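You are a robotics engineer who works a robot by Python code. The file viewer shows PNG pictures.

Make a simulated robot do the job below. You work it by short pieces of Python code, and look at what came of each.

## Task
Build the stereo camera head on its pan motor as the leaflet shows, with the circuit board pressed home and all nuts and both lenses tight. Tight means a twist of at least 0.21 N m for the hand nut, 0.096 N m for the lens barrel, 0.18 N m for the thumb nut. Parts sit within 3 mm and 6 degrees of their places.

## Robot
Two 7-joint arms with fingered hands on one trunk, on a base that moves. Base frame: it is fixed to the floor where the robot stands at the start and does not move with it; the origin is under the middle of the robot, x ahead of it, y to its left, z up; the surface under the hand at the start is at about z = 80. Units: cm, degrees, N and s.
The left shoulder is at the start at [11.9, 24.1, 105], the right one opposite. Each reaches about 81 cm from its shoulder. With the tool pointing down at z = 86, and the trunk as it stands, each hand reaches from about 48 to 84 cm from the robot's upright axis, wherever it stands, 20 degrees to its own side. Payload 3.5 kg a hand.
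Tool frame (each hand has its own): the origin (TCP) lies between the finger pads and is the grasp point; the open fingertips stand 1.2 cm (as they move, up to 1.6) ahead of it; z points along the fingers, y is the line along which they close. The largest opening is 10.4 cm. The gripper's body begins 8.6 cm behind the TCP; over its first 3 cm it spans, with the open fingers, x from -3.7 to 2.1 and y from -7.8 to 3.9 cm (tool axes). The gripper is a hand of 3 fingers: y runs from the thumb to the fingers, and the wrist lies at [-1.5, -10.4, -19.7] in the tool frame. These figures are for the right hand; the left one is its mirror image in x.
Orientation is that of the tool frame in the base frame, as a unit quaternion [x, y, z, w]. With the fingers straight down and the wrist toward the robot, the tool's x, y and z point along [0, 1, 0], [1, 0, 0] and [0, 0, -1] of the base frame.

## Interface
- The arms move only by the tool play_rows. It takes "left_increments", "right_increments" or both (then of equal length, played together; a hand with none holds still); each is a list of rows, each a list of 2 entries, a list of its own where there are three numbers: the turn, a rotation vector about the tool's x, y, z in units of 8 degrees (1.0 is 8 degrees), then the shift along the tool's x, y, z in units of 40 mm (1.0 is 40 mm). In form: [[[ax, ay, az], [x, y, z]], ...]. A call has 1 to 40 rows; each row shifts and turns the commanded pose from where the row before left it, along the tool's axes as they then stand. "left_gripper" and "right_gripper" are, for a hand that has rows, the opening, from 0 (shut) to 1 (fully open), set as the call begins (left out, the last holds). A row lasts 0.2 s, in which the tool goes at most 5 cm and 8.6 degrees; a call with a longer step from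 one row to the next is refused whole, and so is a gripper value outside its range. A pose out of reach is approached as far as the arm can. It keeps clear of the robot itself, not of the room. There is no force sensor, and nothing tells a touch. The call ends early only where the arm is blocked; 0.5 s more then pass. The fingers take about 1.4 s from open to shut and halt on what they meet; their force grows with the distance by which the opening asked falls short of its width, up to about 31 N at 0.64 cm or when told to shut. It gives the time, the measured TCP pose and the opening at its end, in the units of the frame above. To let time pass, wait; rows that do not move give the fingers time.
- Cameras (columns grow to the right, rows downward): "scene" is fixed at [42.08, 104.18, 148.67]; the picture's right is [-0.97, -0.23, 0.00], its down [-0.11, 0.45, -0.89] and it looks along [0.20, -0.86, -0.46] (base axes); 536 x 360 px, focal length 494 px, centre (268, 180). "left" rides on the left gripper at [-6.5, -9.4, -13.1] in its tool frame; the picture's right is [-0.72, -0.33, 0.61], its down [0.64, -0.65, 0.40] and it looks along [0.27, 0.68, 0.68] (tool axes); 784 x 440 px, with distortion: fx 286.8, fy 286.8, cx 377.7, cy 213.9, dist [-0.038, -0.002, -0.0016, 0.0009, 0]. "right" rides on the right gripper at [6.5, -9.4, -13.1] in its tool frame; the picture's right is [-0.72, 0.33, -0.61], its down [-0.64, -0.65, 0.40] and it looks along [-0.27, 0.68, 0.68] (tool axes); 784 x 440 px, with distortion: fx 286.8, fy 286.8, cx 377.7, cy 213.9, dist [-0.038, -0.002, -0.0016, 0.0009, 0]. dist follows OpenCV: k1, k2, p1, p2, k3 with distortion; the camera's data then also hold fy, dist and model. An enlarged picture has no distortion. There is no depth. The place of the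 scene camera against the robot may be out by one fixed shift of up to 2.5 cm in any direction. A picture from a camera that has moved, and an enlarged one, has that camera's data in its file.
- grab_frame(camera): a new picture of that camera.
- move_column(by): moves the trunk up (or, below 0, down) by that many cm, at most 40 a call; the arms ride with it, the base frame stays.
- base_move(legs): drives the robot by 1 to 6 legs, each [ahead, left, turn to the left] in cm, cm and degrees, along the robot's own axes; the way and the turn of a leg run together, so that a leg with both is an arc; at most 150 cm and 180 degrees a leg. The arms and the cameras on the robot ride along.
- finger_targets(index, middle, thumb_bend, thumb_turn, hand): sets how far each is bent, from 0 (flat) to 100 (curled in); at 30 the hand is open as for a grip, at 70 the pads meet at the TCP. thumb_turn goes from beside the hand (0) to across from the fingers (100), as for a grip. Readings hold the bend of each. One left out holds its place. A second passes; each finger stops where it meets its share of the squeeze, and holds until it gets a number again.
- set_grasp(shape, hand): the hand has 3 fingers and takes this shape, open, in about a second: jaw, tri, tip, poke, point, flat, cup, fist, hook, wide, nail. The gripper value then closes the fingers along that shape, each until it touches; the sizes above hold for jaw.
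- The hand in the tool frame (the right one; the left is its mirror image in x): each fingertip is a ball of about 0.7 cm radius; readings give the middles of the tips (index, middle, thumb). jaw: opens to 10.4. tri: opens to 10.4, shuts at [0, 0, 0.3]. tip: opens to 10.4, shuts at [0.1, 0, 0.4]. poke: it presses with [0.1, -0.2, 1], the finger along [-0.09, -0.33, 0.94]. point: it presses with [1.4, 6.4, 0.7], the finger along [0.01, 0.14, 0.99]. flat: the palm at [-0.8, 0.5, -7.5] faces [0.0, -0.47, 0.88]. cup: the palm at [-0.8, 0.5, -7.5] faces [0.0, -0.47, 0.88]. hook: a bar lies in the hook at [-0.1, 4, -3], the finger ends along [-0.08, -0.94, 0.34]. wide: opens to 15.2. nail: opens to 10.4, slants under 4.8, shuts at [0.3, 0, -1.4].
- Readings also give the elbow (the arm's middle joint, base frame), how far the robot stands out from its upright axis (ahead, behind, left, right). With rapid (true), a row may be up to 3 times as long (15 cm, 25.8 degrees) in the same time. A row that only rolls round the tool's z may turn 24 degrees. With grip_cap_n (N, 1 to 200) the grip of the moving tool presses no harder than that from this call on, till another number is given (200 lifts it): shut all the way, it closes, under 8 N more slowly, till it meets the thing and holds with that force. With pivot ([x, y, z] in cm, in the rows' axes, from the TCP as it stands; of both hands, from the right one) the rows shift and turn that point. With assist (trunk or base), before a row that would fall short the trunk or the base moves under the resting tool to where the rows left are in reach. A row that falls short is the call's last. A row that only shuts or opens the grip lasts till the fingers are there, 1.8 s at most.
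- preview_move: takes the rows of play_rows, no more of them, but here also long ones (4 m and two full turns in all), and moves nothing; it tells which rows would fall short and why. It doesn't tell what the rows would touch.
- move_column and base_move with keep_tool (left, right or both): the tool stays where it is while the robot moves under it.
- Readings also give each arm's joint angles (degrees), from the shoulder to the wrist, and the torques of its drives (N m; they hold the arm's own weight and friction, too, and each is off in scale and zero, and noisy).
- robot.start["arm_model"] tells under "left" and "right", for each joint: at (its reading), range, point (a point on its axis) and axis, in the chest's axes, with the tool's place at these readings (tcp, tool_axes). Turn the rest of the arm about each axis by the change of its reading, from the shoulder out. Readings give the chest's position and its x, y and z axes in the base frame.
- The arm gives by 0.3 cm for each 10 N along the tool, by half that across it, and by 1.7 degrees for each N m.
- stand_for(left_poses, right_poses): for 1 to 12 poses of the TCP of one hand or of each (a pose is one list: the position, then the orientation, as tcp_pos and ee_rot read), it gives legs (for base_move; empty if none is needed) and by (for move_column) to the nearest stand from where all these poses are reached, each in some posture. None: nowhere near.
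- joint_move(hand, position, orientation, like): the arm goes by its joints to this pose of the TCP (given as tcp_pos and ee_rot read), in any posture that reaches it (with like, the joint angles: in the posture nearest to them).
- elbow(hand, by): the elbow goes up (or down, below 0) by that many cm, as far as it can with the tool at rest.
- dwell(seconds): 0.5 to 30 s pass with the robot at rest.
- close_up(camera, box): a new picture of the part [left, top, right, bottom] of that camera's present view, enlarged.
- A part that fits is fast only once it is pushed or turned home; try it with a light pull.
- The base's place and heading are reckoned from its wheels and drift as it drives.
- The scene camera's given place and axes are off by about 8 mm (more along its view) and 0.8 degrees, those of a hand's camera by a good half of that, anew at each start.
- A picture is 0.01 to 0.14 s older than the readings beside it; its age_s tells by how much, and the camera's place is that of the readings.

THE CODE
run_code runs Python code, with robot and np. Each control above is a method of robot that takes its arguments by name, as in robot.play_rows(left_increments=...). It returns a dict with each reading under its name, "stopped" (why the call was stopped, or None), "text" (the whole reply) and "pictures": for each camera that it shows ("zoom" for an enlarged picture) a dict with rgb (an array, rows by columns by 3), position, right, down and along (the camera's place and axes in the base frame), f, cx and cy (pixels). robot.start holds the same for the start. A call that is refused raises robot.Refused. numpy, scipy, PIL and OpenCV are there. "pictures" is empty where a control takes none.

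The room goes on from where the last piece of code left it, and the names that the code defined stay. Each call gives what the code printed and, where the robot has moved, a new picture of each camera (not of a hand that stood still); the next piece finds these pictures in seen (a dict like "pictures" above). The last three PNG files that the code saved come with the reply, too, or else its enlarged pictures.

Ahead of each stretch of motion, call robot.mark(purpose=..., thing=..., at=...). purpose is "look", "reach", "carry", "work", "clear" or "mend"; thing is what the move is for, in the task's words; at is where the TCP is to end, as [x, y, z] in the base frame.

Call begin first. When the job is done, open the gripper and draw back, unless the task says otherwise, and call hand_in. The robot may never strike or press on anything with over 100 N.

Request:
begin()

```text
The code runs in /workdir/runs/start0.
time: 0.0
left_tcp_pos: [43.68, 21.72, 109.54]
left_ee_rot: [0.707, 0.707, 0.0, 0.0]
left_finger_gap: 10.34
left_shape: jaw
left_bend: [30.0, 30.0, 30.0, 97.0]
left_fingertips: [[-0.6, 5.8, 0.34], [1.13, 5.77, 0.37], [-0.04, -5.91, 0.19]]
left_joint angles: [123.3, 50.7, -52.3, 124.4, 92.0, -115.2, 70.1]
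left_joint torques: [7.9, -0.77, 4.12, -2.15, -0.59, 0.25, -0.02]
left_elbow: [30.89, 46.04, 112.84]
right_tcp_pos: [56.01, -15.94, 107.41]
right_ee_rot: [0.707, 0.708, 0.0, -0.001]
right_finger_gap: 10.38
right_shape: jaw
right_bend: [30.0, 30.0, 30.0, 97.0]
right_fingertips: [[0.61, 5.79, 0.27], [-1.11, 5.95, 0.39], [0.02, -5.9, 0.23]]
right_joint angles: [110.0, 30.4, -49.7, 102.5, 64.6, -115.2, 56.1]
right_joint torques: [12.8, 1.4, 4.27, 0.24, -0.45, 0.44, 0.13]
right_elbow: [39.07, -37.33, 108.95]
trunk travel left (down, up): [-15.0, 60.4]
robot x, y, heading: [-0.24, -0.05, -0.0]
stands out: [63.6, 24.0, 53.2, 44.9]
chest position: [9.89, 0.03, 105.61]
chest axes: [[0.9606, 0.0, -0.2779], [0.0, 1.0, 0.0], [0.2779, 0.0, 0.9606]]
at 0 s; pictures: scene, right, left
```

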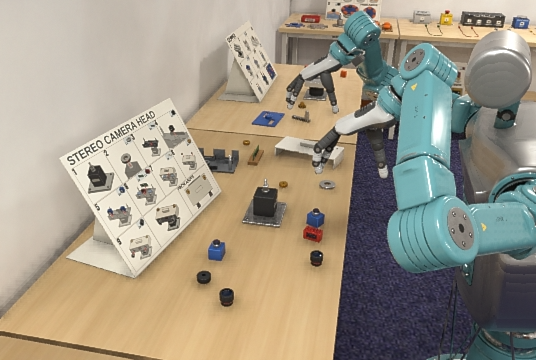

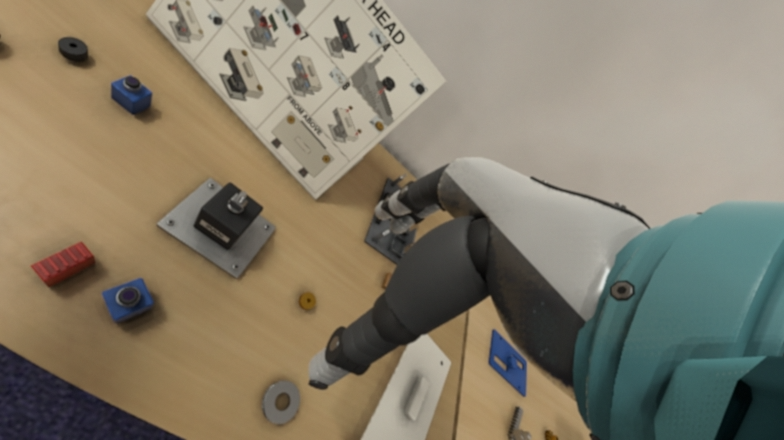

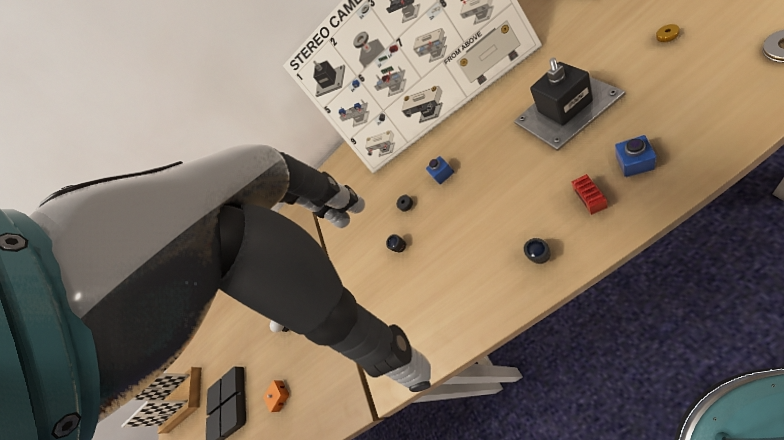

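```python
import numpy as np, cv2
from PIL import Image
print(robot.start.keys())
print(robot.start['arm_model'])
for c,p in robot.start['pictures'].items():
    print(c,{k:v for k,v in p.items() if k!='rgb'})
r=robot.close_up(camera='scene',box=[55,90,225,280])
print(r['text'])
print({k:(v if k!='rgb' else v.shape) for k,v in r['pictures']['zoom'].items()})
```

```text
dict_keys(['stopped', 'text', 'time', 'left_tcp_pos', 'left_ee_rot', 'left_finger_gap', 'left_shape', 'left_bend', 'left_fingertips', 'left_joint angles', 'left_joint torques', 'left_elbow', 'right_tcp_pos', 'right_ee_rot', 'right_finger_gap', 'right_shape', 'right_bend', 'right_fingertips', 'right_joint angles', 'right_joint torques', 'right_elbow', 'trunk travel left (down, up)', 'robot x, y, heading', 'stands out', 'chest position', 'chest axes', 'pictures', 'arm_model'])
{'left': {'at': [123.32, 50.69, -52.26, 124.45, 91.98, -115.17, 70.06], 'range': [[-66.0, 170.0], [-23.0, 147.0], [-147.0, 147.0], [2.0, 144.0], [-164.0, 164.0], [-115.0, 115.0], [-172.0, 172.0]], 'point': [[2.0, 17.35, 0.0], [2.0, 24.05, 0.0], [6.79, 31.05, 3.15], [18.47, 45.95, 12.93], [18.63, 39.39, 19.61], [15.69, 23.28, 29.11], [20.09, 23.28, 25.81]], 'axis': [[0.0, -1.0, 0.0], [-0.5493, 0.0, 0.8356], [-0.5294, -0.7737, -0.348], [0.8301, -0.3877, -0.4007], [0.1551, 0.8508, -0.5021], [-0.5639, -0.3411, -0.7521], [-0.8001, 0.0, 0.5999]], 'slides': [False, False, False, False, False, False, False], 'tcp': [31.21, 21.77, 13.07], 'tool_axes': [[0.0, 1.0, 0.0], [0.9606, 0.0, 0.278], [0.278, 0.0, -0.9606]]}, 'right': {'at': [110.04, 30.42, -49.68, 102.47, 64.6, -115.17, 56.07], 'range': [[-66.0, 170.0], [-23.0, 147.0], [-147.0, 147.0], [2.0, 144.0], [-164.0, 164.0], [-115.0, 115.0], [-172.0, 172.0]], 'point': [[2.0, -17.35, 0.0], [2.0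, -24.05, 0.0], [9.33, -28.63, 2.67], [26.84, -37.43, 11.04], [28.87, -31.75, 18.19], [28.16, -17.53, 30.67], [32.56, -17.53, 27.37]], 'axis': [[0.0, -1.0, 0.0], [0.3426, 0.0, -0.9395], [0.8102, -0.5063, 0.2955], [-0.569, -0.558, 0.6041], [-0.0373, 0.7514, 0.6588], [0.498, -0.5576, 0.6641], [0.8, -0.0001, -0.6]], 'slides': [False, False, False, False, False, False, False], 'tcp': [43.67, -16.02, 14.62], 'tool_axes': [[-0.0003, 1.0, -0.0006], [0.9606, 0.0005, 0.2778], [0.2778, -0.0005, -0.9606]]}}
scene {'position': array([ 42.08, 104.18, 148.67]), 'right': array([-0.9737, -0.2276,  0.    ]), 'down': array([-0.1057,  0.4523, -0.8856]), 'along': array([ 0.2016, -0.8623, -0.4645]), 'f': 494.5, 'cx': 268.0, 'cy': 180.0, 'age_s': 0.032}
right {'position': array([ 46.66,  -9.63, 120.62]), 'right': array([ 0.3269, -0.7181,  0.6144]), 'down': array([-0.6528, -0.6417, -0.4026]), 'along': array([ 0.6834, -0.2695, -0.6785]), 'f': 286.8, 'cx': 377.7, 'cy': 213.9, 'fy': 286.8, 'dist': array([-0.038 , -0.002 , -0.0016,  0.0009,  0.    ]), 'model': 'radial', 'age_s': 0.029}
left {'position': array([ 34.15,  15.23, 122.6 ]), 'right': array([-0.3258, -0.7195, -0.6135]), 'down': array([-0.6523,  0.6407, -0.405 ]), 'along': array([ 0.6844,  0.2682, -0.678 ]), 'f': 286.8, 'cx': 377.7, 'cy': 213.9, 'fy': 286.8, 'dist': array([-0.038 , -0.002 , -0.0016,  0.0009,  0.    ]), 'model': 'radial', 'age_s': 0.021}
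1.89 times; it has an f, cx and cy of its own
{'position': array([ 42.08, 104.18, 148.67]), 'right': array([-0.9737, -0.2276,  0.    ]), 'down': array([-0.1057,  0.4523, -0.8856]), 'along': array([ 0.2016, -0.8623, -0.4645]), 'f': 937.0, 'cx': 507.8, 'cy': 170.5, 'age_s': 0.032, 'rgb': (360, 536, 3)}
at 0 s; pictures: 002_zoom.png
```

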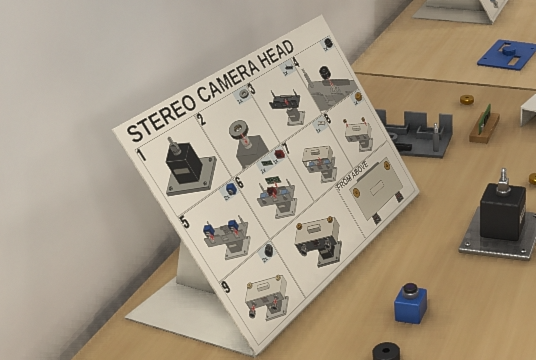

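```python
def zoom(cam,box):
    r=robot.close_up(camera=cam,box=[float(b) for b in box]); return r['pictures']['zoom']
def mosaic(cam,box,S=6):
    W,H=(536,360) if cam=='scene' else (784,440)
    ref=robot.grab_frame(camera=cam)['pictures'][cam]
    l,t,r_,b=box
    out=np.zeros((int((b-t)*S),int((r_-l)*S),3),np.uint8)
    w=W/S;h=H/S
    f=ref['f']*S; cx=(ref['cx']-l)*S; cy=(ref['cy']-t)*S
    y=t
    while y<b:
        x=l
        while x<r_:
            x0=min(x,W-w);y0=min(y,H-h)
            z=zoom(cam,[x0,y0,x0+w,y0+h])
            Rz=np.array([z['right'],z['down'],z['along']]);R0=np.array([ref['right'],ref['down'],ref['along']])
            Kz=np.array([[z['f'],0,z['cx']],[0,z.get('fy',z['f']),z['cy']],[0,0,1]]);K=np.array([[f,0,cx],[0,f,cy],[0,0,1]])
            Hm=K@R0@np.linalg.inv(Rz)@np.linalg.inv(Kz)
            im=cv2.warpPerspective(z['rgb'],Hm,(out.shape[1],out.shape[0]))
            m=cv2.warpPerspective(np.full(z['rgb'].shape[:2],255,np.uint8),Hm,(out.shape[1],out.shape[0]))>254
            out[m]=im[m]
            x+=w-4
        y+=h-4
    return dict(rgb=out,position=ref['position'],right=ref['right'],down=ref['down'],along=ref['along'],f=f,cx=cx,cy=cy)
M=mosaic('scene',[55,90,225,280])
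Image.fromarray(M['rgb']).save('leaf.png')
src=np.float32([[113,128],[324,15],[420,196],[255,355]])
src=(src-np.float32([507.8,170.5]))/937*M['f']+np.float32([M['cx'],M['cy']])
Hh=cv2.getPerspectiveTransform(src.astype(np.float32),np.float32([[0,0],[1500,0],[1500,1150],[0,1150]]))
Image.fromarray(cv2.warpPerspective(M['rgb'],Hh,(1500,1150),flags=cv2.INTER_CUBIC)).save('leaf_r.png')
```

```text
at 0 s; pictures: leaf.png, leaf_r.png
```

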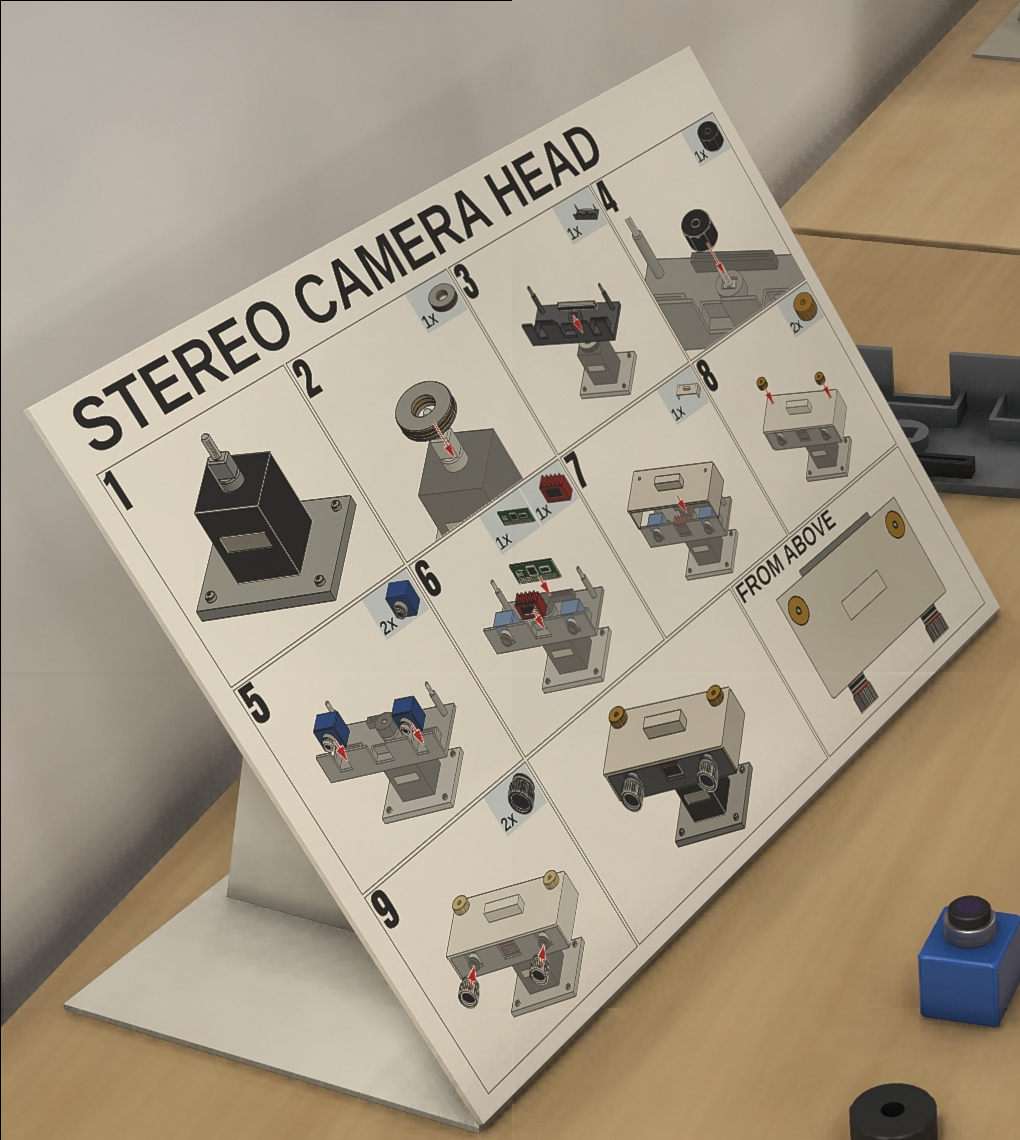

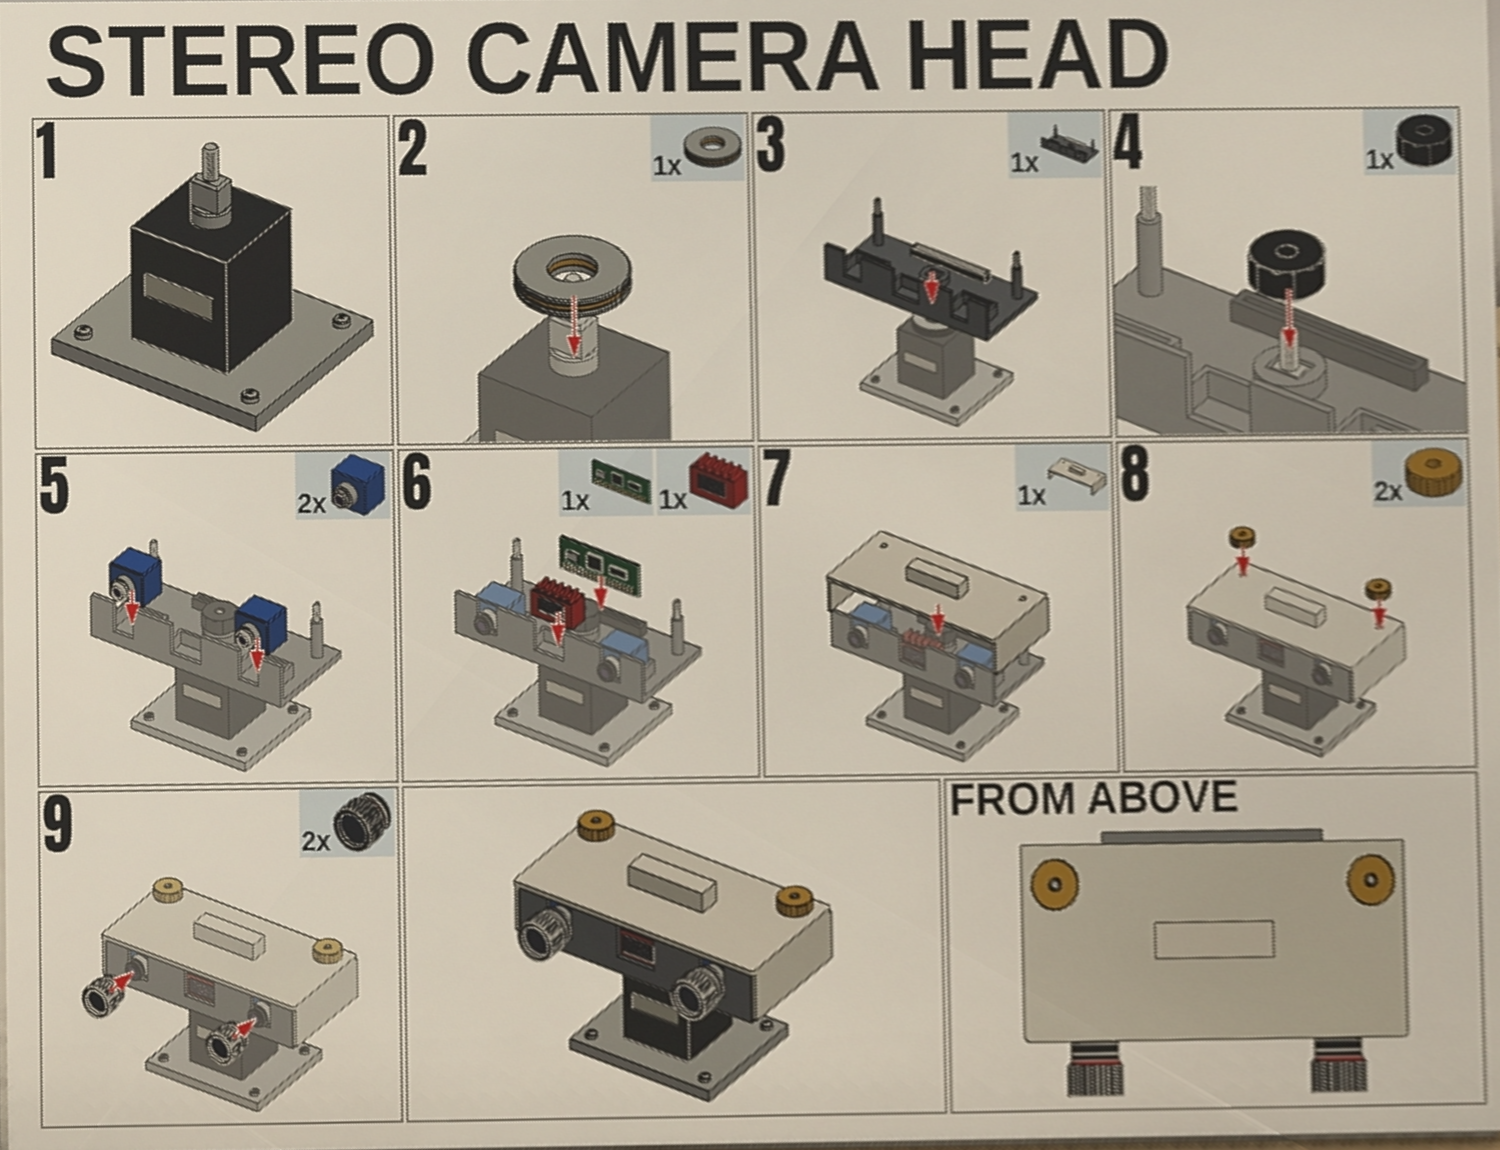

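```python
S1=mosaic('scene',[185,120,365,230])
Image.fromarray(S1['rgb']).save('s1.png')
S2=mosaic('scene',[180,200,350,320])
Image.fromarray(S2['rgb']).save('s2.png')
```

```text
at 0 s; pictures: s1.png, s2.png
```

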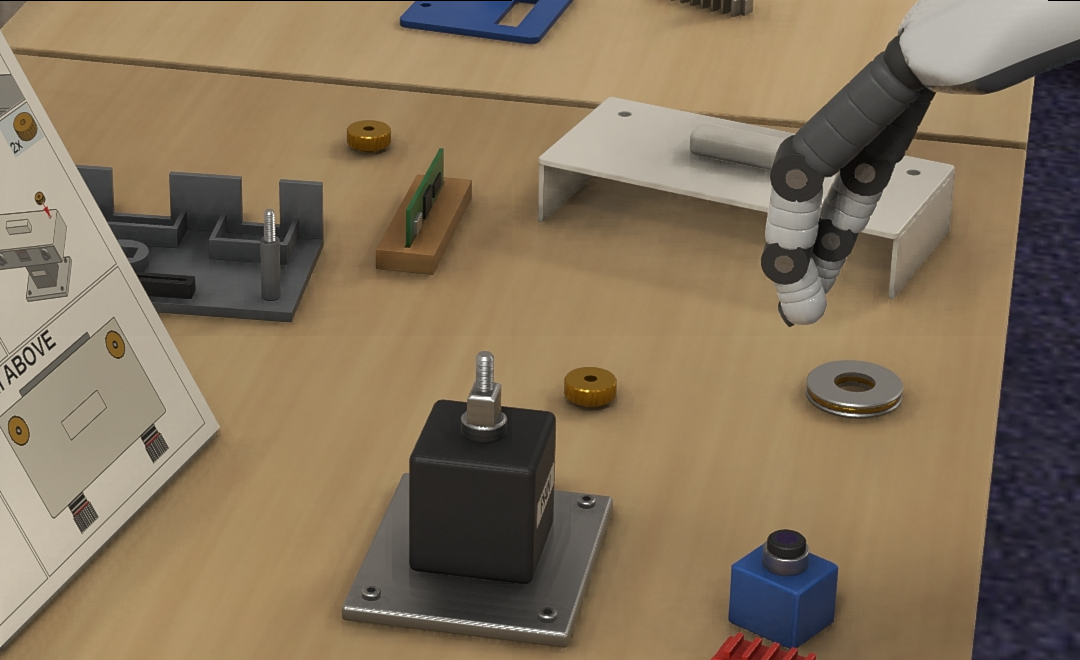

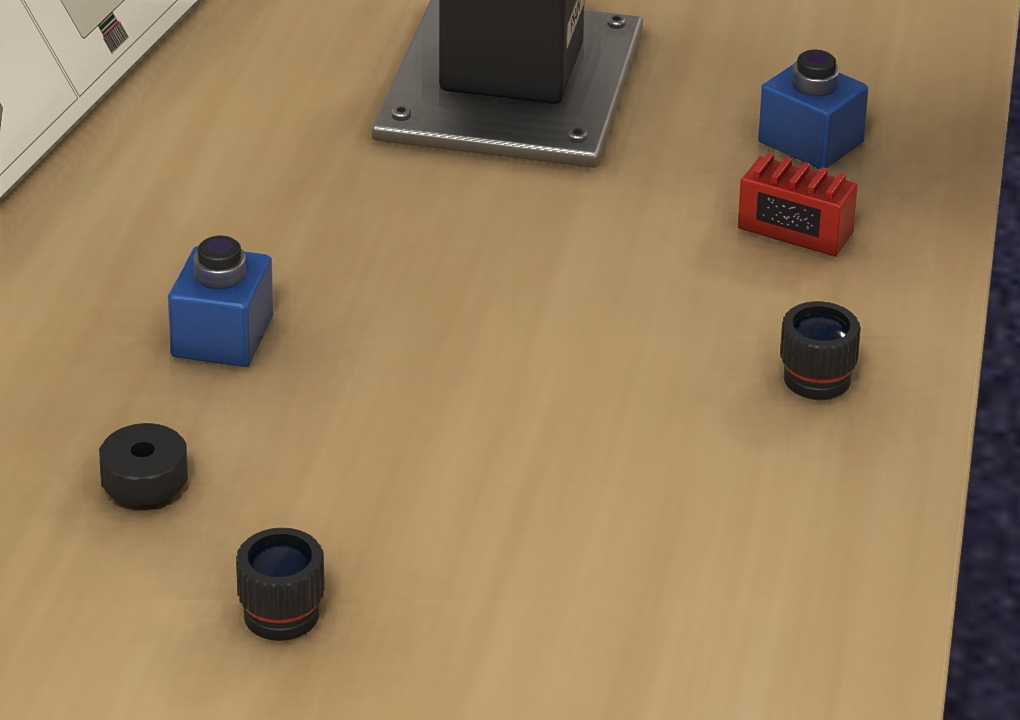

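```python
z=zoom('right',[150,160,290,290]); print({k:v for k,v in z.items() if k!='rgb'}, z['rgb'].shape)
R1=mosaic('right',[20,150,340,440],S=4)
Image.fromarray(R1['rgb']).save('r1.png')
L1=mosaic('left',[370,10,784,280],S=4)
Image.fromarray(L1['rgb']).save('l1.png')
R2=mosaic('right',[140,0,470,300],S=4)
Image.fromarray(R2['rgb']).save('r2.png')
```

```text
{'position': array([ 46.66,  -9.63, 120.62]), 'right': array([ 0.3269, -0.7181,  0.6144]), 'down': array([-0.6528, -0.6417, -0.4026]), 'along': array([ 0.6834, -0.2695, -0.6785]), 'f': 948.3, 'cx': 926.7, 'cy': 182.4, 'age_s': 0.029} (443, 784, 3)
at 0 s; pictures: r1.png, l1.png, r2.png
```

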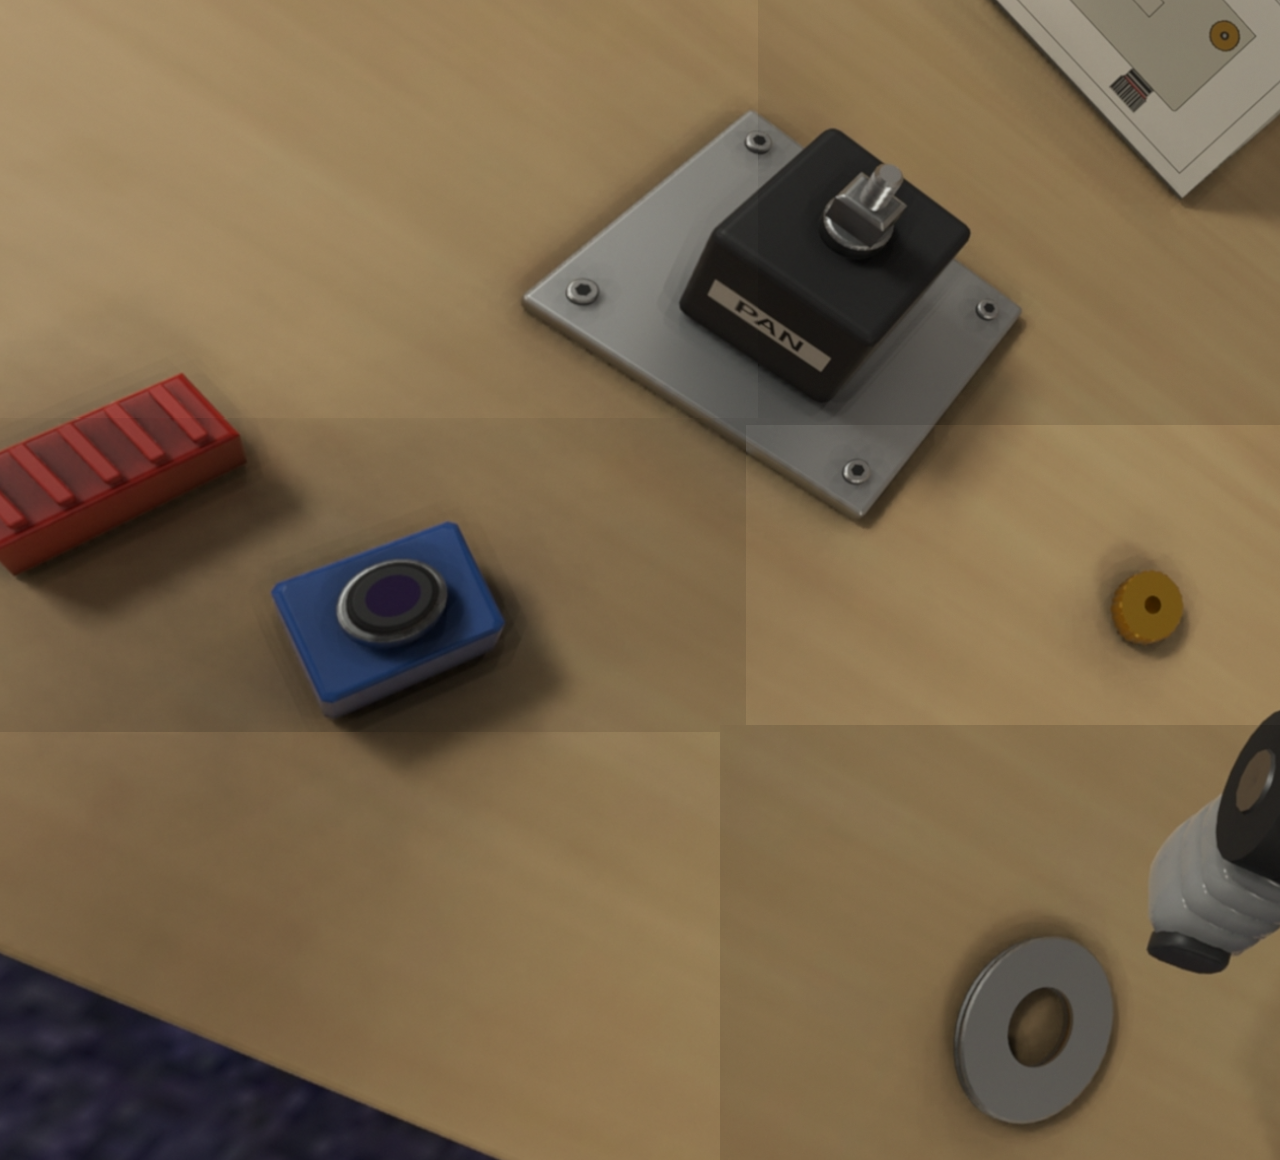

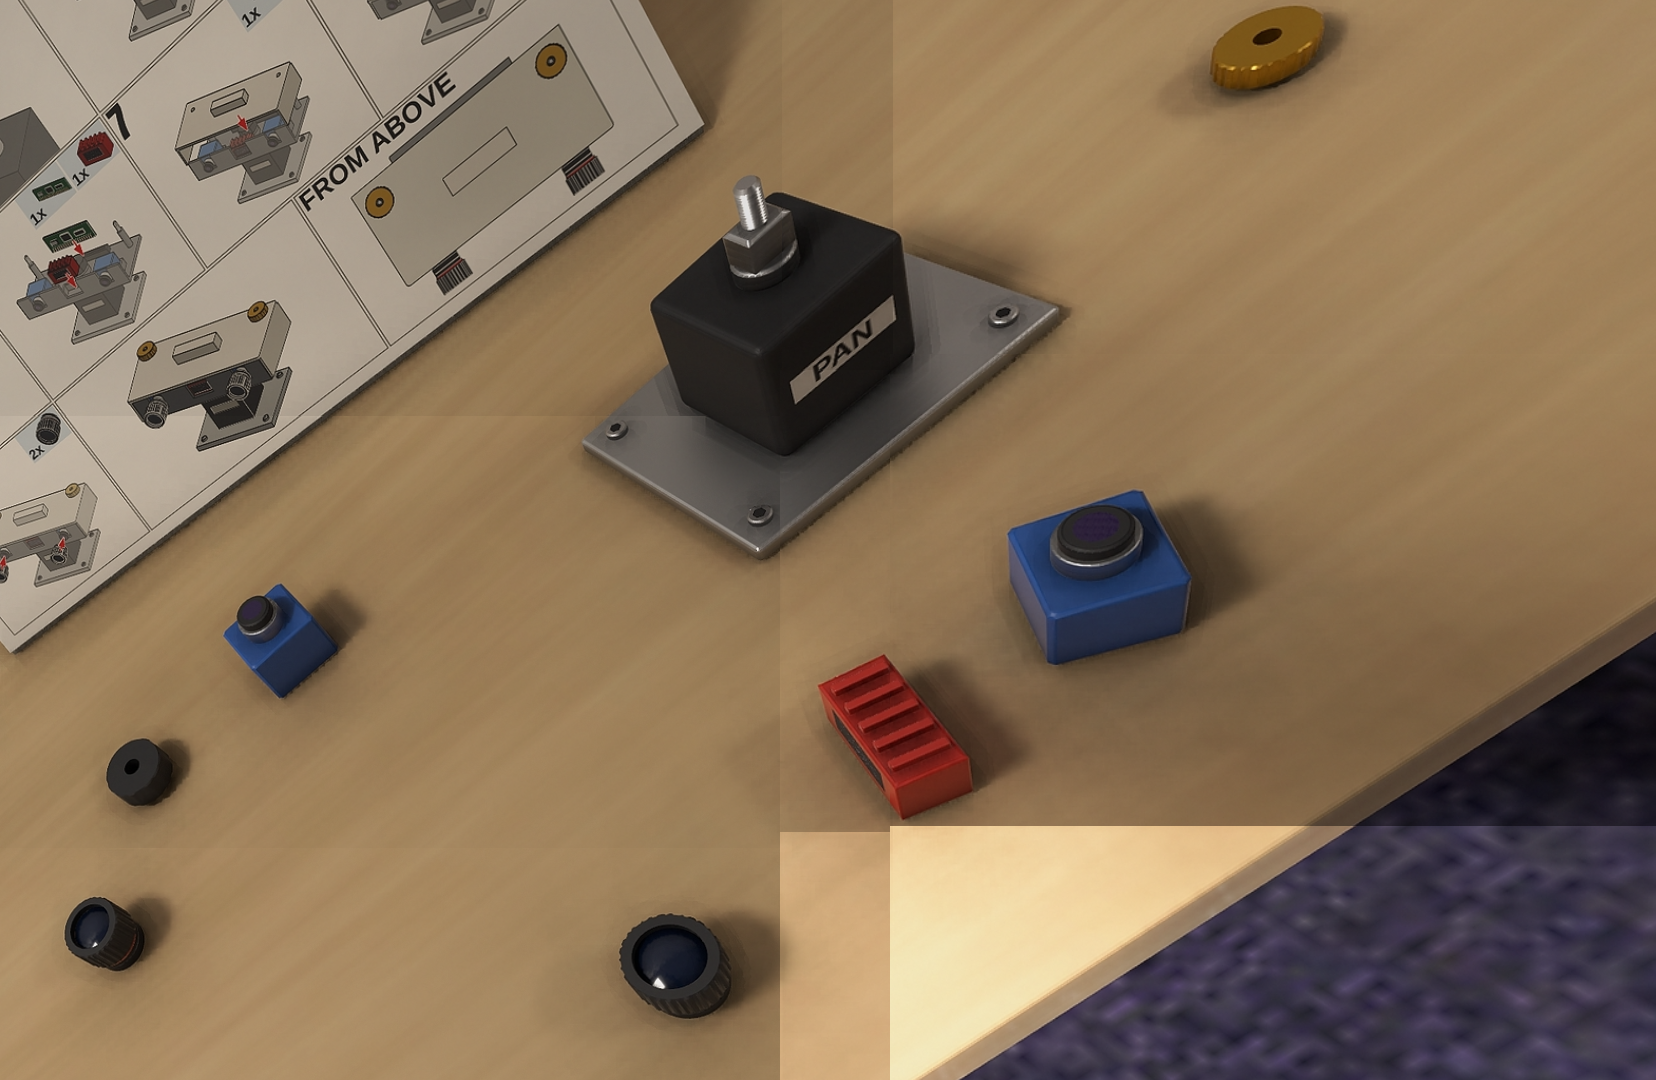

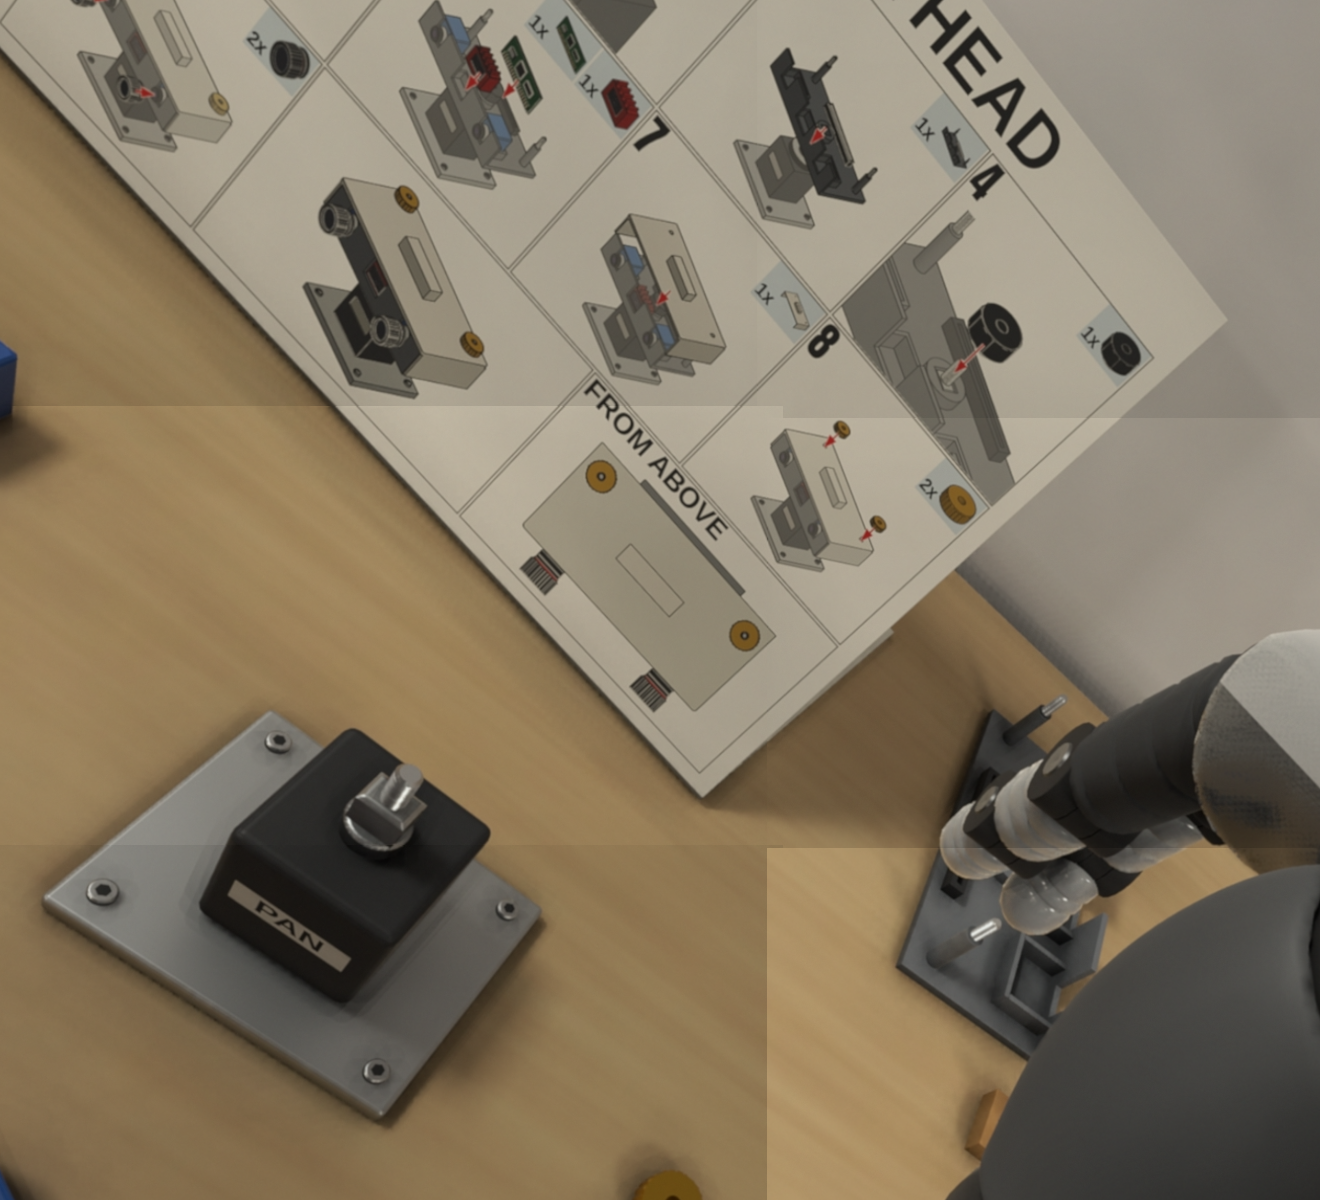

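```python
from scipy.spatial.transform import Rotation as Rot
from scipy.optimize import least_squares
np.set_printoptions(precision=2,suppress=True,linewidth=160)
def Rm(v): return np.array([v['right'],v['down'],v['along']],float)
def ray(v,u):
    d=np.array([(u[0]-v['cx'])/v['f'],(u[1]-v['cy'])/v['f'],1.0])
    d=np.linalg.inv(Rm(v))@d
    return np.array(v['position'],float),d/np.linalg.norm(d)
def onz(v,u,z):
    o,d=ray(v,u); return o+d*(z-o[2])/d[2]
def tri(obs):
    A=np.zeros((3,3));b=np.zeros(3)
    for v,u in obs:
        o,d=ray(v,u);P=np.eye(3)-np.outer(d,d);A+=P;b+=P@o
    p=np.linalg.solve(A,b)
    return p,[float(np.linalg.norm(np.cross(p-ray(v,u)[0],ray(v,u)[1]))) for v,u in obs]
pts={
'scr_nl':[(S1,(548,612)),(R1,(583,290)),(L1,(760,513))],
'scr_nr':[(S1,(586,500)),(R1,(857,470)),(L1,(1003,314))],
'scr_fl':[(S1,(371,591)),(R1,(758,141)),(L1,(616,428))],
'shaft':[(S1,(485,355)),(R1,(889,176)),(L1,(747,185))],
'tn1':[(S1,(590,378)),(R1,(1153,604)),(L1,(1267,37))],
'camA':[(S1,(786,539)),(R1,(393,596)),(L1,(1097,527))],
'camB':[(S2,(219,247)),(L1,(254,609))],
'hn':[(S2,(142,449)),(L1,(132,766))],
'lensA':[(S2,(820,321)),(L1,(669,958))],
'lensB':[(S2,(280,551)),(L1,(90,924))],
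'bear':[(S1,(854,381)),(R1,(1040,1027))],
'leafcorner':[(S1,(218,429)),(R1,(1183,195)),(L1,(703,124))],
}
for k,o in pts.items():
    p,e=tri(o);print(k,p,np.array(e), tri(o[1:])[0] if len(o)>2 else '')
for k,u in dict(tn2=(369,140),pcb1=(408,245),pcb2=(441,190),cov1=(541,220),cov2=(892,296),ch1=(292,320),ch2=(322,245)).items():
    print(k,onz(S1,u,80))
```

```text
scr_nl [63.19 -0.85 79.66] [1.35 1.34 0.08] [62.18 -0.76 80.14]
scr_nr [ 63.53 -10.93  79.46] [1.41 1.35 0.13] [ 62.21 -10.55  80.49]
scr_fl [71.13 -0.65 79.62] [1.26 1.4  0.15] [69.91 -0.55 80.26]
shaft [67.4  -5.85 89.1 ] [1.09 1.28 0.24] [66.1  -5.61 89.89]
tn1 [ 65.71 -22.64  79.43] [1.43 1.35 0.3 ] [ 63.93 -21.53  81.18]
camA [53.35 -4.31 82.84] [1.5  1.27 0.24] [52.41 -4.18 83.32]
camB [74.57 15.83 83.51] [0.41 0.41] 
hn [74.3  25.42 81.31] [0.47 0.47] 
lensA [51.27 13.05 81.76] [0.94 0.94] 
lensB [67.32 30.87 82.49] [0.54 0.54] 
bear [ 52.89 -25.81  79.53] [1.51 1.51] 
leafcorner [ 82.65 -14.18  78.86] [1.13 1.39 0.32] [ 80.47 -13.52  80.34]
tn2 [ 85.43 -48.37  80.  ]
pcb1 [ 79.63 -35.18  80.  ]
pcb2 [ 79.65 -42.52  80.  ]
cov1 [ 73.34 -39.92  80.  ]
cov2 [ 53.57 -34.94  80.  ]
ch1 [ 83.14 -25.2   80.  ]
ch2 [ 84.13 -34.13  80.  ]
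at 0 s; pictures: none, as the robot has not moved
```

```python
L2=mosaic('left',[280,0,545,180],S=6)
R3=mosaic('right',[140,0,450,205],S=6)
def proj(v,P):
    P=np.atleast_2d(np.array(P,float)); c=(P-np.array(v['position']))@Rm(v).T
    return np.c_[v['cx']+v['f']*c[:,0]/c[:,2],v['cy']+v['f']*c[:,1]/c[:,2]]
def ortho(v,O,ex,ey,w,h,ppc):
    # picture of the plane O+a*ex+b*ey
    O,ex,ey=map(lambda a:np.array(a,float),(O,ex,ey))
    c=[O,O+w*ex,O+w*ex+h*ey,O+h*ey]
    Hh=cv2.getPerspectiveTransform((proj(v,c)-0.5).astype(np.float32),np.float32([[0,0],[w*ppc,0],[w*ppc,h*ppc],[0,h*ppc]]))
    return cv2.warpPerspective(v['rgb'],Hh,(int(w*ppc),int(h*ppc)),flags=cv2.INTER_CUBIC)
Image.fromarray(L2['rgb']).save('l2.png');Image.fromarray(R3['rgb']).save('r3.png')
```

```text
at 0 s; pictures: l2.png, r3.png
```

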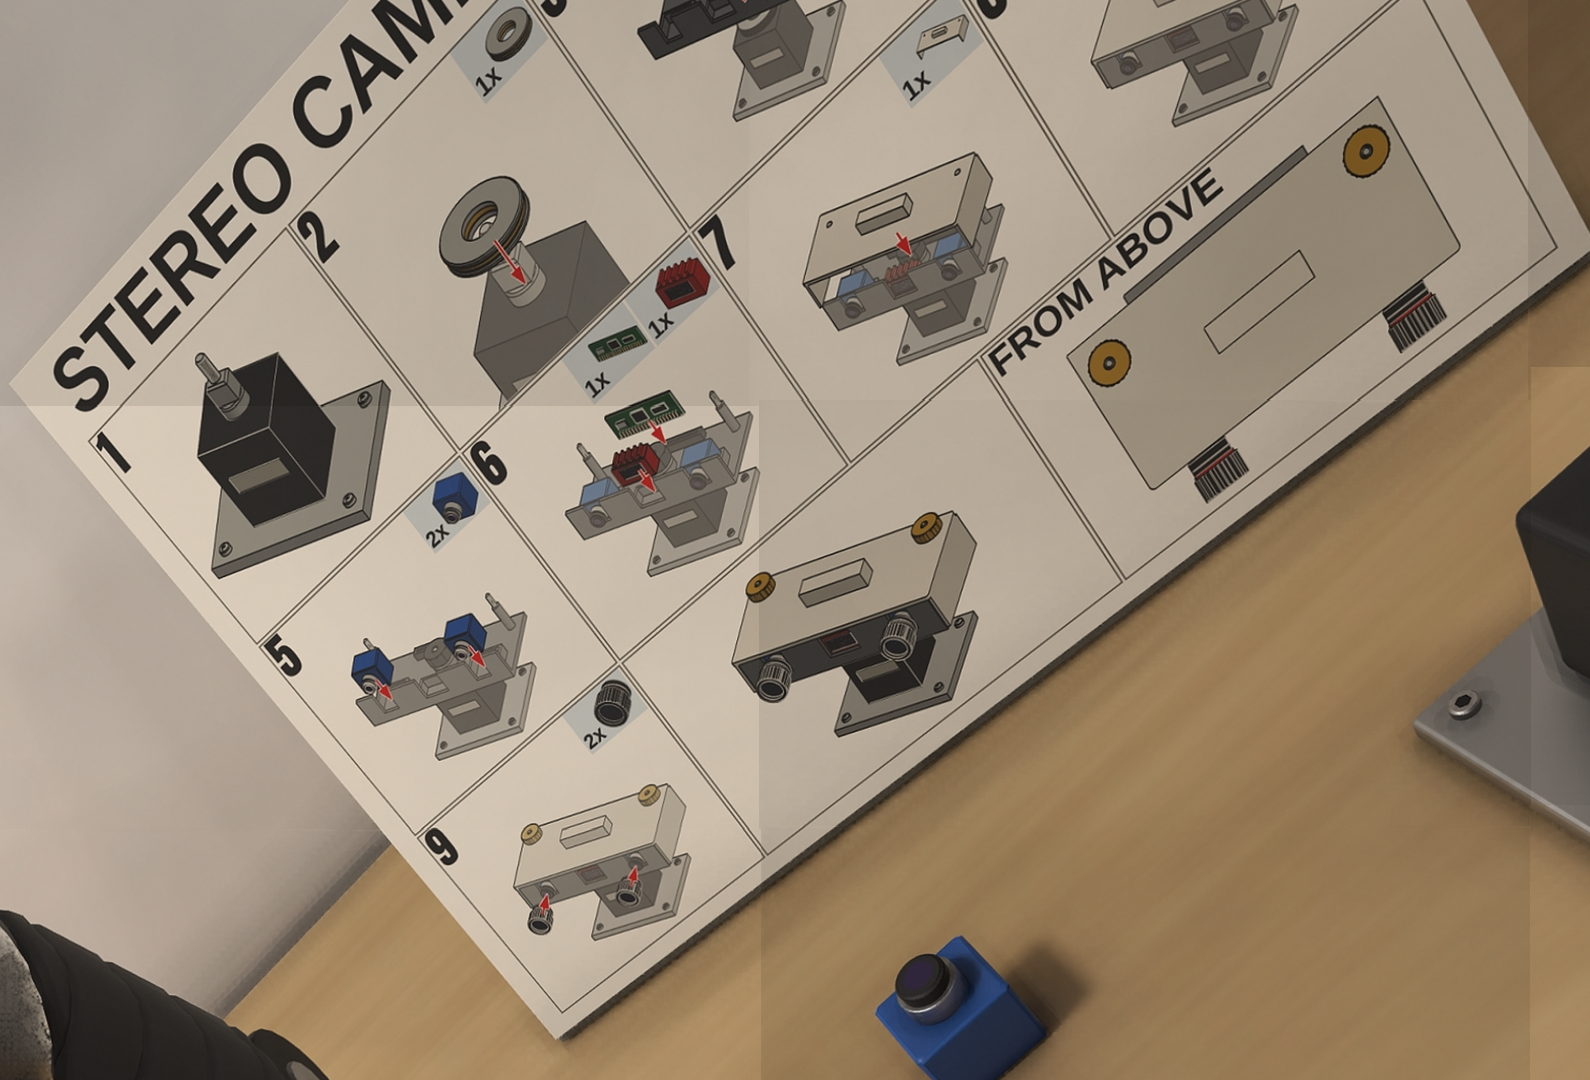

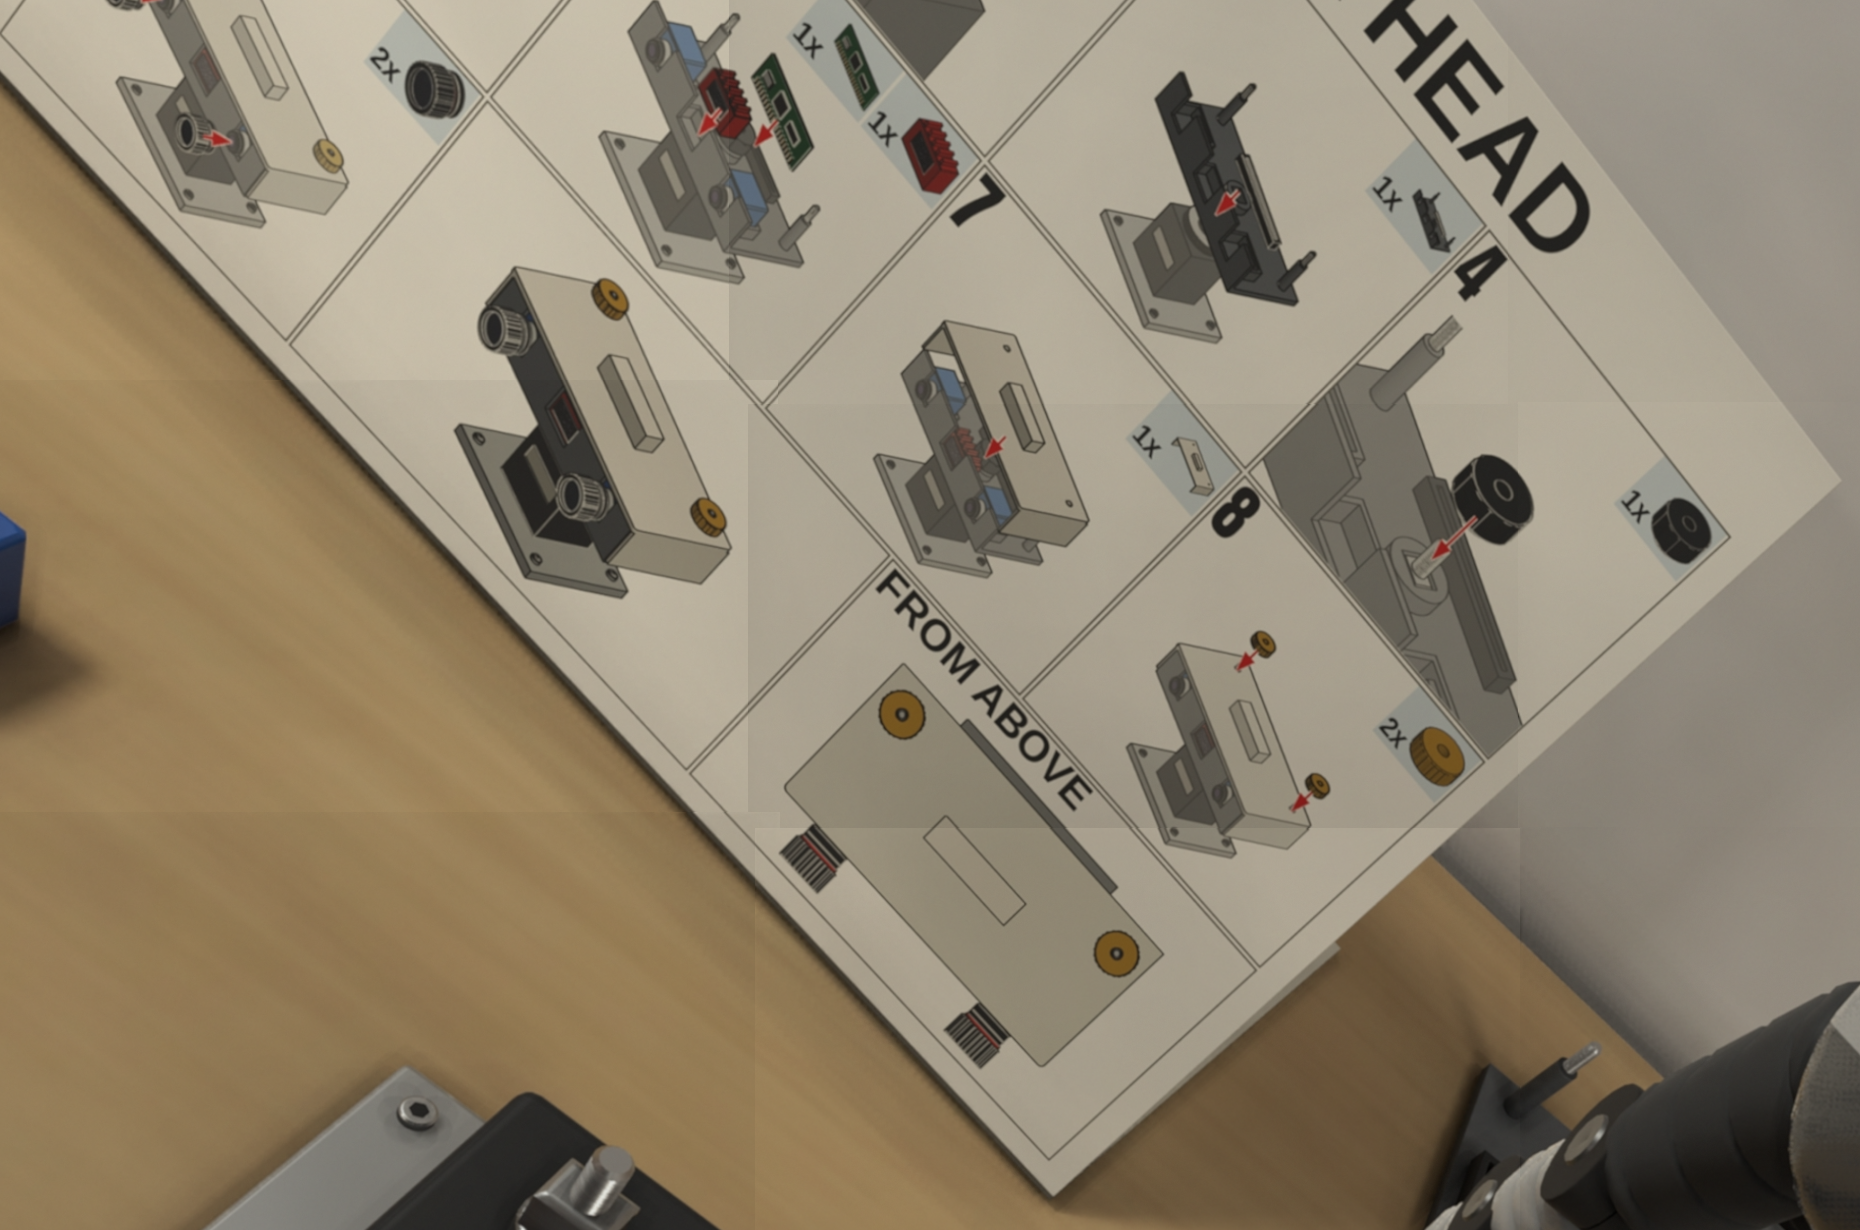

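```python
for v,c in [(M,'scene'),(S1,'scene'),(S2,'scene'),(R1,'right'),(R2,'right'),(R3,'right'),(L1,'left'),(L2,'left')]:
    v['cam']=c; v['ep']=0
CAL={c:np.zeros(6) for c in ['scene','left','right']}
EP={0:np.zeros(3)}   # odometry correction per stand: dx,dy,dyaw(rad)
def orthon(R):
    U,_,Vt=np.linalg.svd(R);return U@Vt
def cpose(v,cal=None,ep=None):
    cal=CAL if cal is None else cal; ep=EP if ep is None else ep
    if '_R' not in v: v['_R']=orthon(Rm(v))
    R=v['_R'];c=cal[v['cam']]
    o=np.array(v['position'],float)+R.T@c[:3]
    R=Rot.from_rotvec(c[3:]).as_matrix()@R
    if v['cam']!='scene' and v.get('ep',0)!=0:
        e=ep[v['ep']];Rz=Rot.from_rotvec([0,0,e[2]]).as_matrix();c0=np.array([66,-6,0.])
        o=Rz@(o-c0)+c0+[e[0],e[1],0];R=R@Rz.T
    return o,R
def ray(v,u):
    o,R=cpose(v)
    d=R.T@np.array([(u[0]+.5-v['cx'])/v['f'],(u[1]+.5-v['cy'])/v['f'],1.0])
    return o,d/np.linalg.norm(d)
def proj(v,P,cal=None,ep=None):
    o,R=cpose(v,cal,ep)
    c=(np.atleast_2d(np.array(P,float))-o)@R.T
    return np.c_[v['cx']+v['f']*c[:,0]/c[:,2]-.5,v['cy']+v['f']*c[:,1]/c[:,2]-.5]
pts.update({
'g1':[(M,(526,758)),(L2,(619,662)),(R3,(487,97))],
'g2':[(M,(637,945)),(L2,(766,856)),(R3,(290,343))],
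'g3':[(M,(828,757)),(L2,(1124,581)),(R3,(689,772))],
'g4':[(M,(689,361)),(R3,(1247,469))],
'g5':[(M,(563,456)),(L2,(688,231)),(R3,(985,159))],
'g6':[(M,(487,1093)),(L2,(560,1011)),(R3,(1,33))],
'g7':[(M,(975,606)),(L2,(1556,247)),(R3,(1049,1160))],
'g8':[(M,(713,113)),(R3,(1729,537))],
'g9':[(M,(97,474)),(L2,(89,441))],
'tA':[(M,(799,611)),(L2,(1109,362)),(R3,(902,714))],
'tB':[(M,(895,525)),(L2,(1366,151)),(R3,(1116,953))],
'postA':[(S1,(270,212)),(R2,(994,925))],
})
del pts['leafcorner']
def BA(pts,extra=None,verbose=True):
    names=list(pts);P0=np.array([tri(pts[k])[0] for k in names])
    cams=['scene','left','right'];eps=[e for e in EP if e!=0]
    x0=np.r_[np.concatenate([CAL[c] for c in cams]),np.concatenate([EP[e] for e in eps]) if eps else [],P0.ravel()]
    n0=18+3*len(eps)
    def un(x):
        cal={c:x[6*i:6*i+6] for i,c in enumerate(cams)};ep={0:np.zeros(3)};ep.update({e:x[18+3*i:21+3*i] for i,e in enumerate(eps)})
        return cal,ep,dict(zip(names,x[n0:].reshape(-1,3)))
    def res(x):
        cal,ep,P=un(x);r=[]
        cache={}
        for k in names:
            for v,u in pts[k]:
                if id(v) not in cache: cache[id(v)]=cpose(v,cal,ep)
                o,R=cache[id(v)];c=R@(P[k]-o)
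                e=np.array([c[0]-(u[0]+.5-v['cx'])/v['f']*c[2],c[1]-(u[1]+.5-v['cy'])/v['f']*c[2]])
                r+=list(e/0.05)
        r+=list(cal['scene'][:3]/1.5)+list(cal['scene'][3:]/0.012)
        for c in cams[1:]: r+=list(cal[c][:3]/0.3)+list(cal[c][3:]/0.006)
        for e in eps: r+=list(ep[e]/[0.5,0.5,0.01])
        if extra: r+=list(extra(P,cal,ep))
        return np.array(r)
    s=least_squares(res,x0)
    cal,ep,P=un(s.x);CAL.update(cal);EP.update(ep)
    if verbose:
        for c in cams: print(c,CAL[c][:3],np.degrees(CAL[c][3:]))
        for e in eps: print('ep',e,EP[e][:2],np.degrees(EP[e][2]))
        for k in names: print(k,P[k],np.array(tri(pts[k])[1]))
    return P
def ex0(P,cal,ep): return [(P['scr_nl'][2]-P['scr_nr'][2])/0.03,(P['scr_nl'][2]-P['scr_fl'][2])/0.03,(P['camA'][2]-P['camB'][2])/0.03,(P['lensA'][2]-P['lensB'][2])/0.03]
P=BA(pts,ex0)
```

```text
scene [-0.2  -0.57 -2.38] [ 0.34 -0.99  0.64]
left [ 0.66 -0.14  0.35] [ 0.41 -0.1   0.05]
right [ 0.   -0.39 -0.53] [-0.34 -0.43 -0.32]
scr_nl [62.15 -0.59 80.21] [0.03 0.02 0.01]
scr_nr [ 62.37 -10.43  80.2 ] [0.03 0.02 0.01]
scr_fl [69.99 -0.39 80.21] [0.   0.01 0.01]
shaft [66.18 -5.44 89.8 ] [0.01 0.02 0.03]
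tn1 [ 64.41 -21.79  80.35] [0.02 0.04 0.03]
camA [52.38 -3.95 83.41] [0.02 0.01 0.03]
camB [73.07 15.65 83.41] [0.02 0.02]
hn [73.06 25.08 80.88] [0.01 0.01]
lensA [49.82 12.89 81.99] [0.05 0.05]
lensB [66.18 30.45 81.99] [0.01 0.01]
bear [ 51.65 -25.46  80.  ] [0.01 0.01]
g1 [90.68 16.47 87.96] [0.02 0.   0.02]
g2 [86.44 17.19 80.29] [0.02 0.03 0.01]
g3 [83.98  2.15 80.29] [0.02 0.04 0.03]
g4 [91.9  -4.25 95.65] [0.01 0.01]
g5 [93.29  5.76 95.68] [0.05 0.03 0.05]
g6 [88.04 27.16 80.36] [0.01 0.04 0.04]
g7 [ 81.96 -12.93  79.96] [0.1  0.09 0.11]
g8 [ 94.53 -14.88 103.15] [0.01 0.01]
g9 [101.07  24.97 103.16] [0.02 0.02]
tA [86.36 -1.39 85.45] [0.04 0.02 0.02]
tB [ 84.94 -10.2   85.42] [0.02 0.   0.02]
postA [ 82.51 -27.56  84.64] [0.03 0.03]
at 0 s; pictures: none, as the robot has not moved
```

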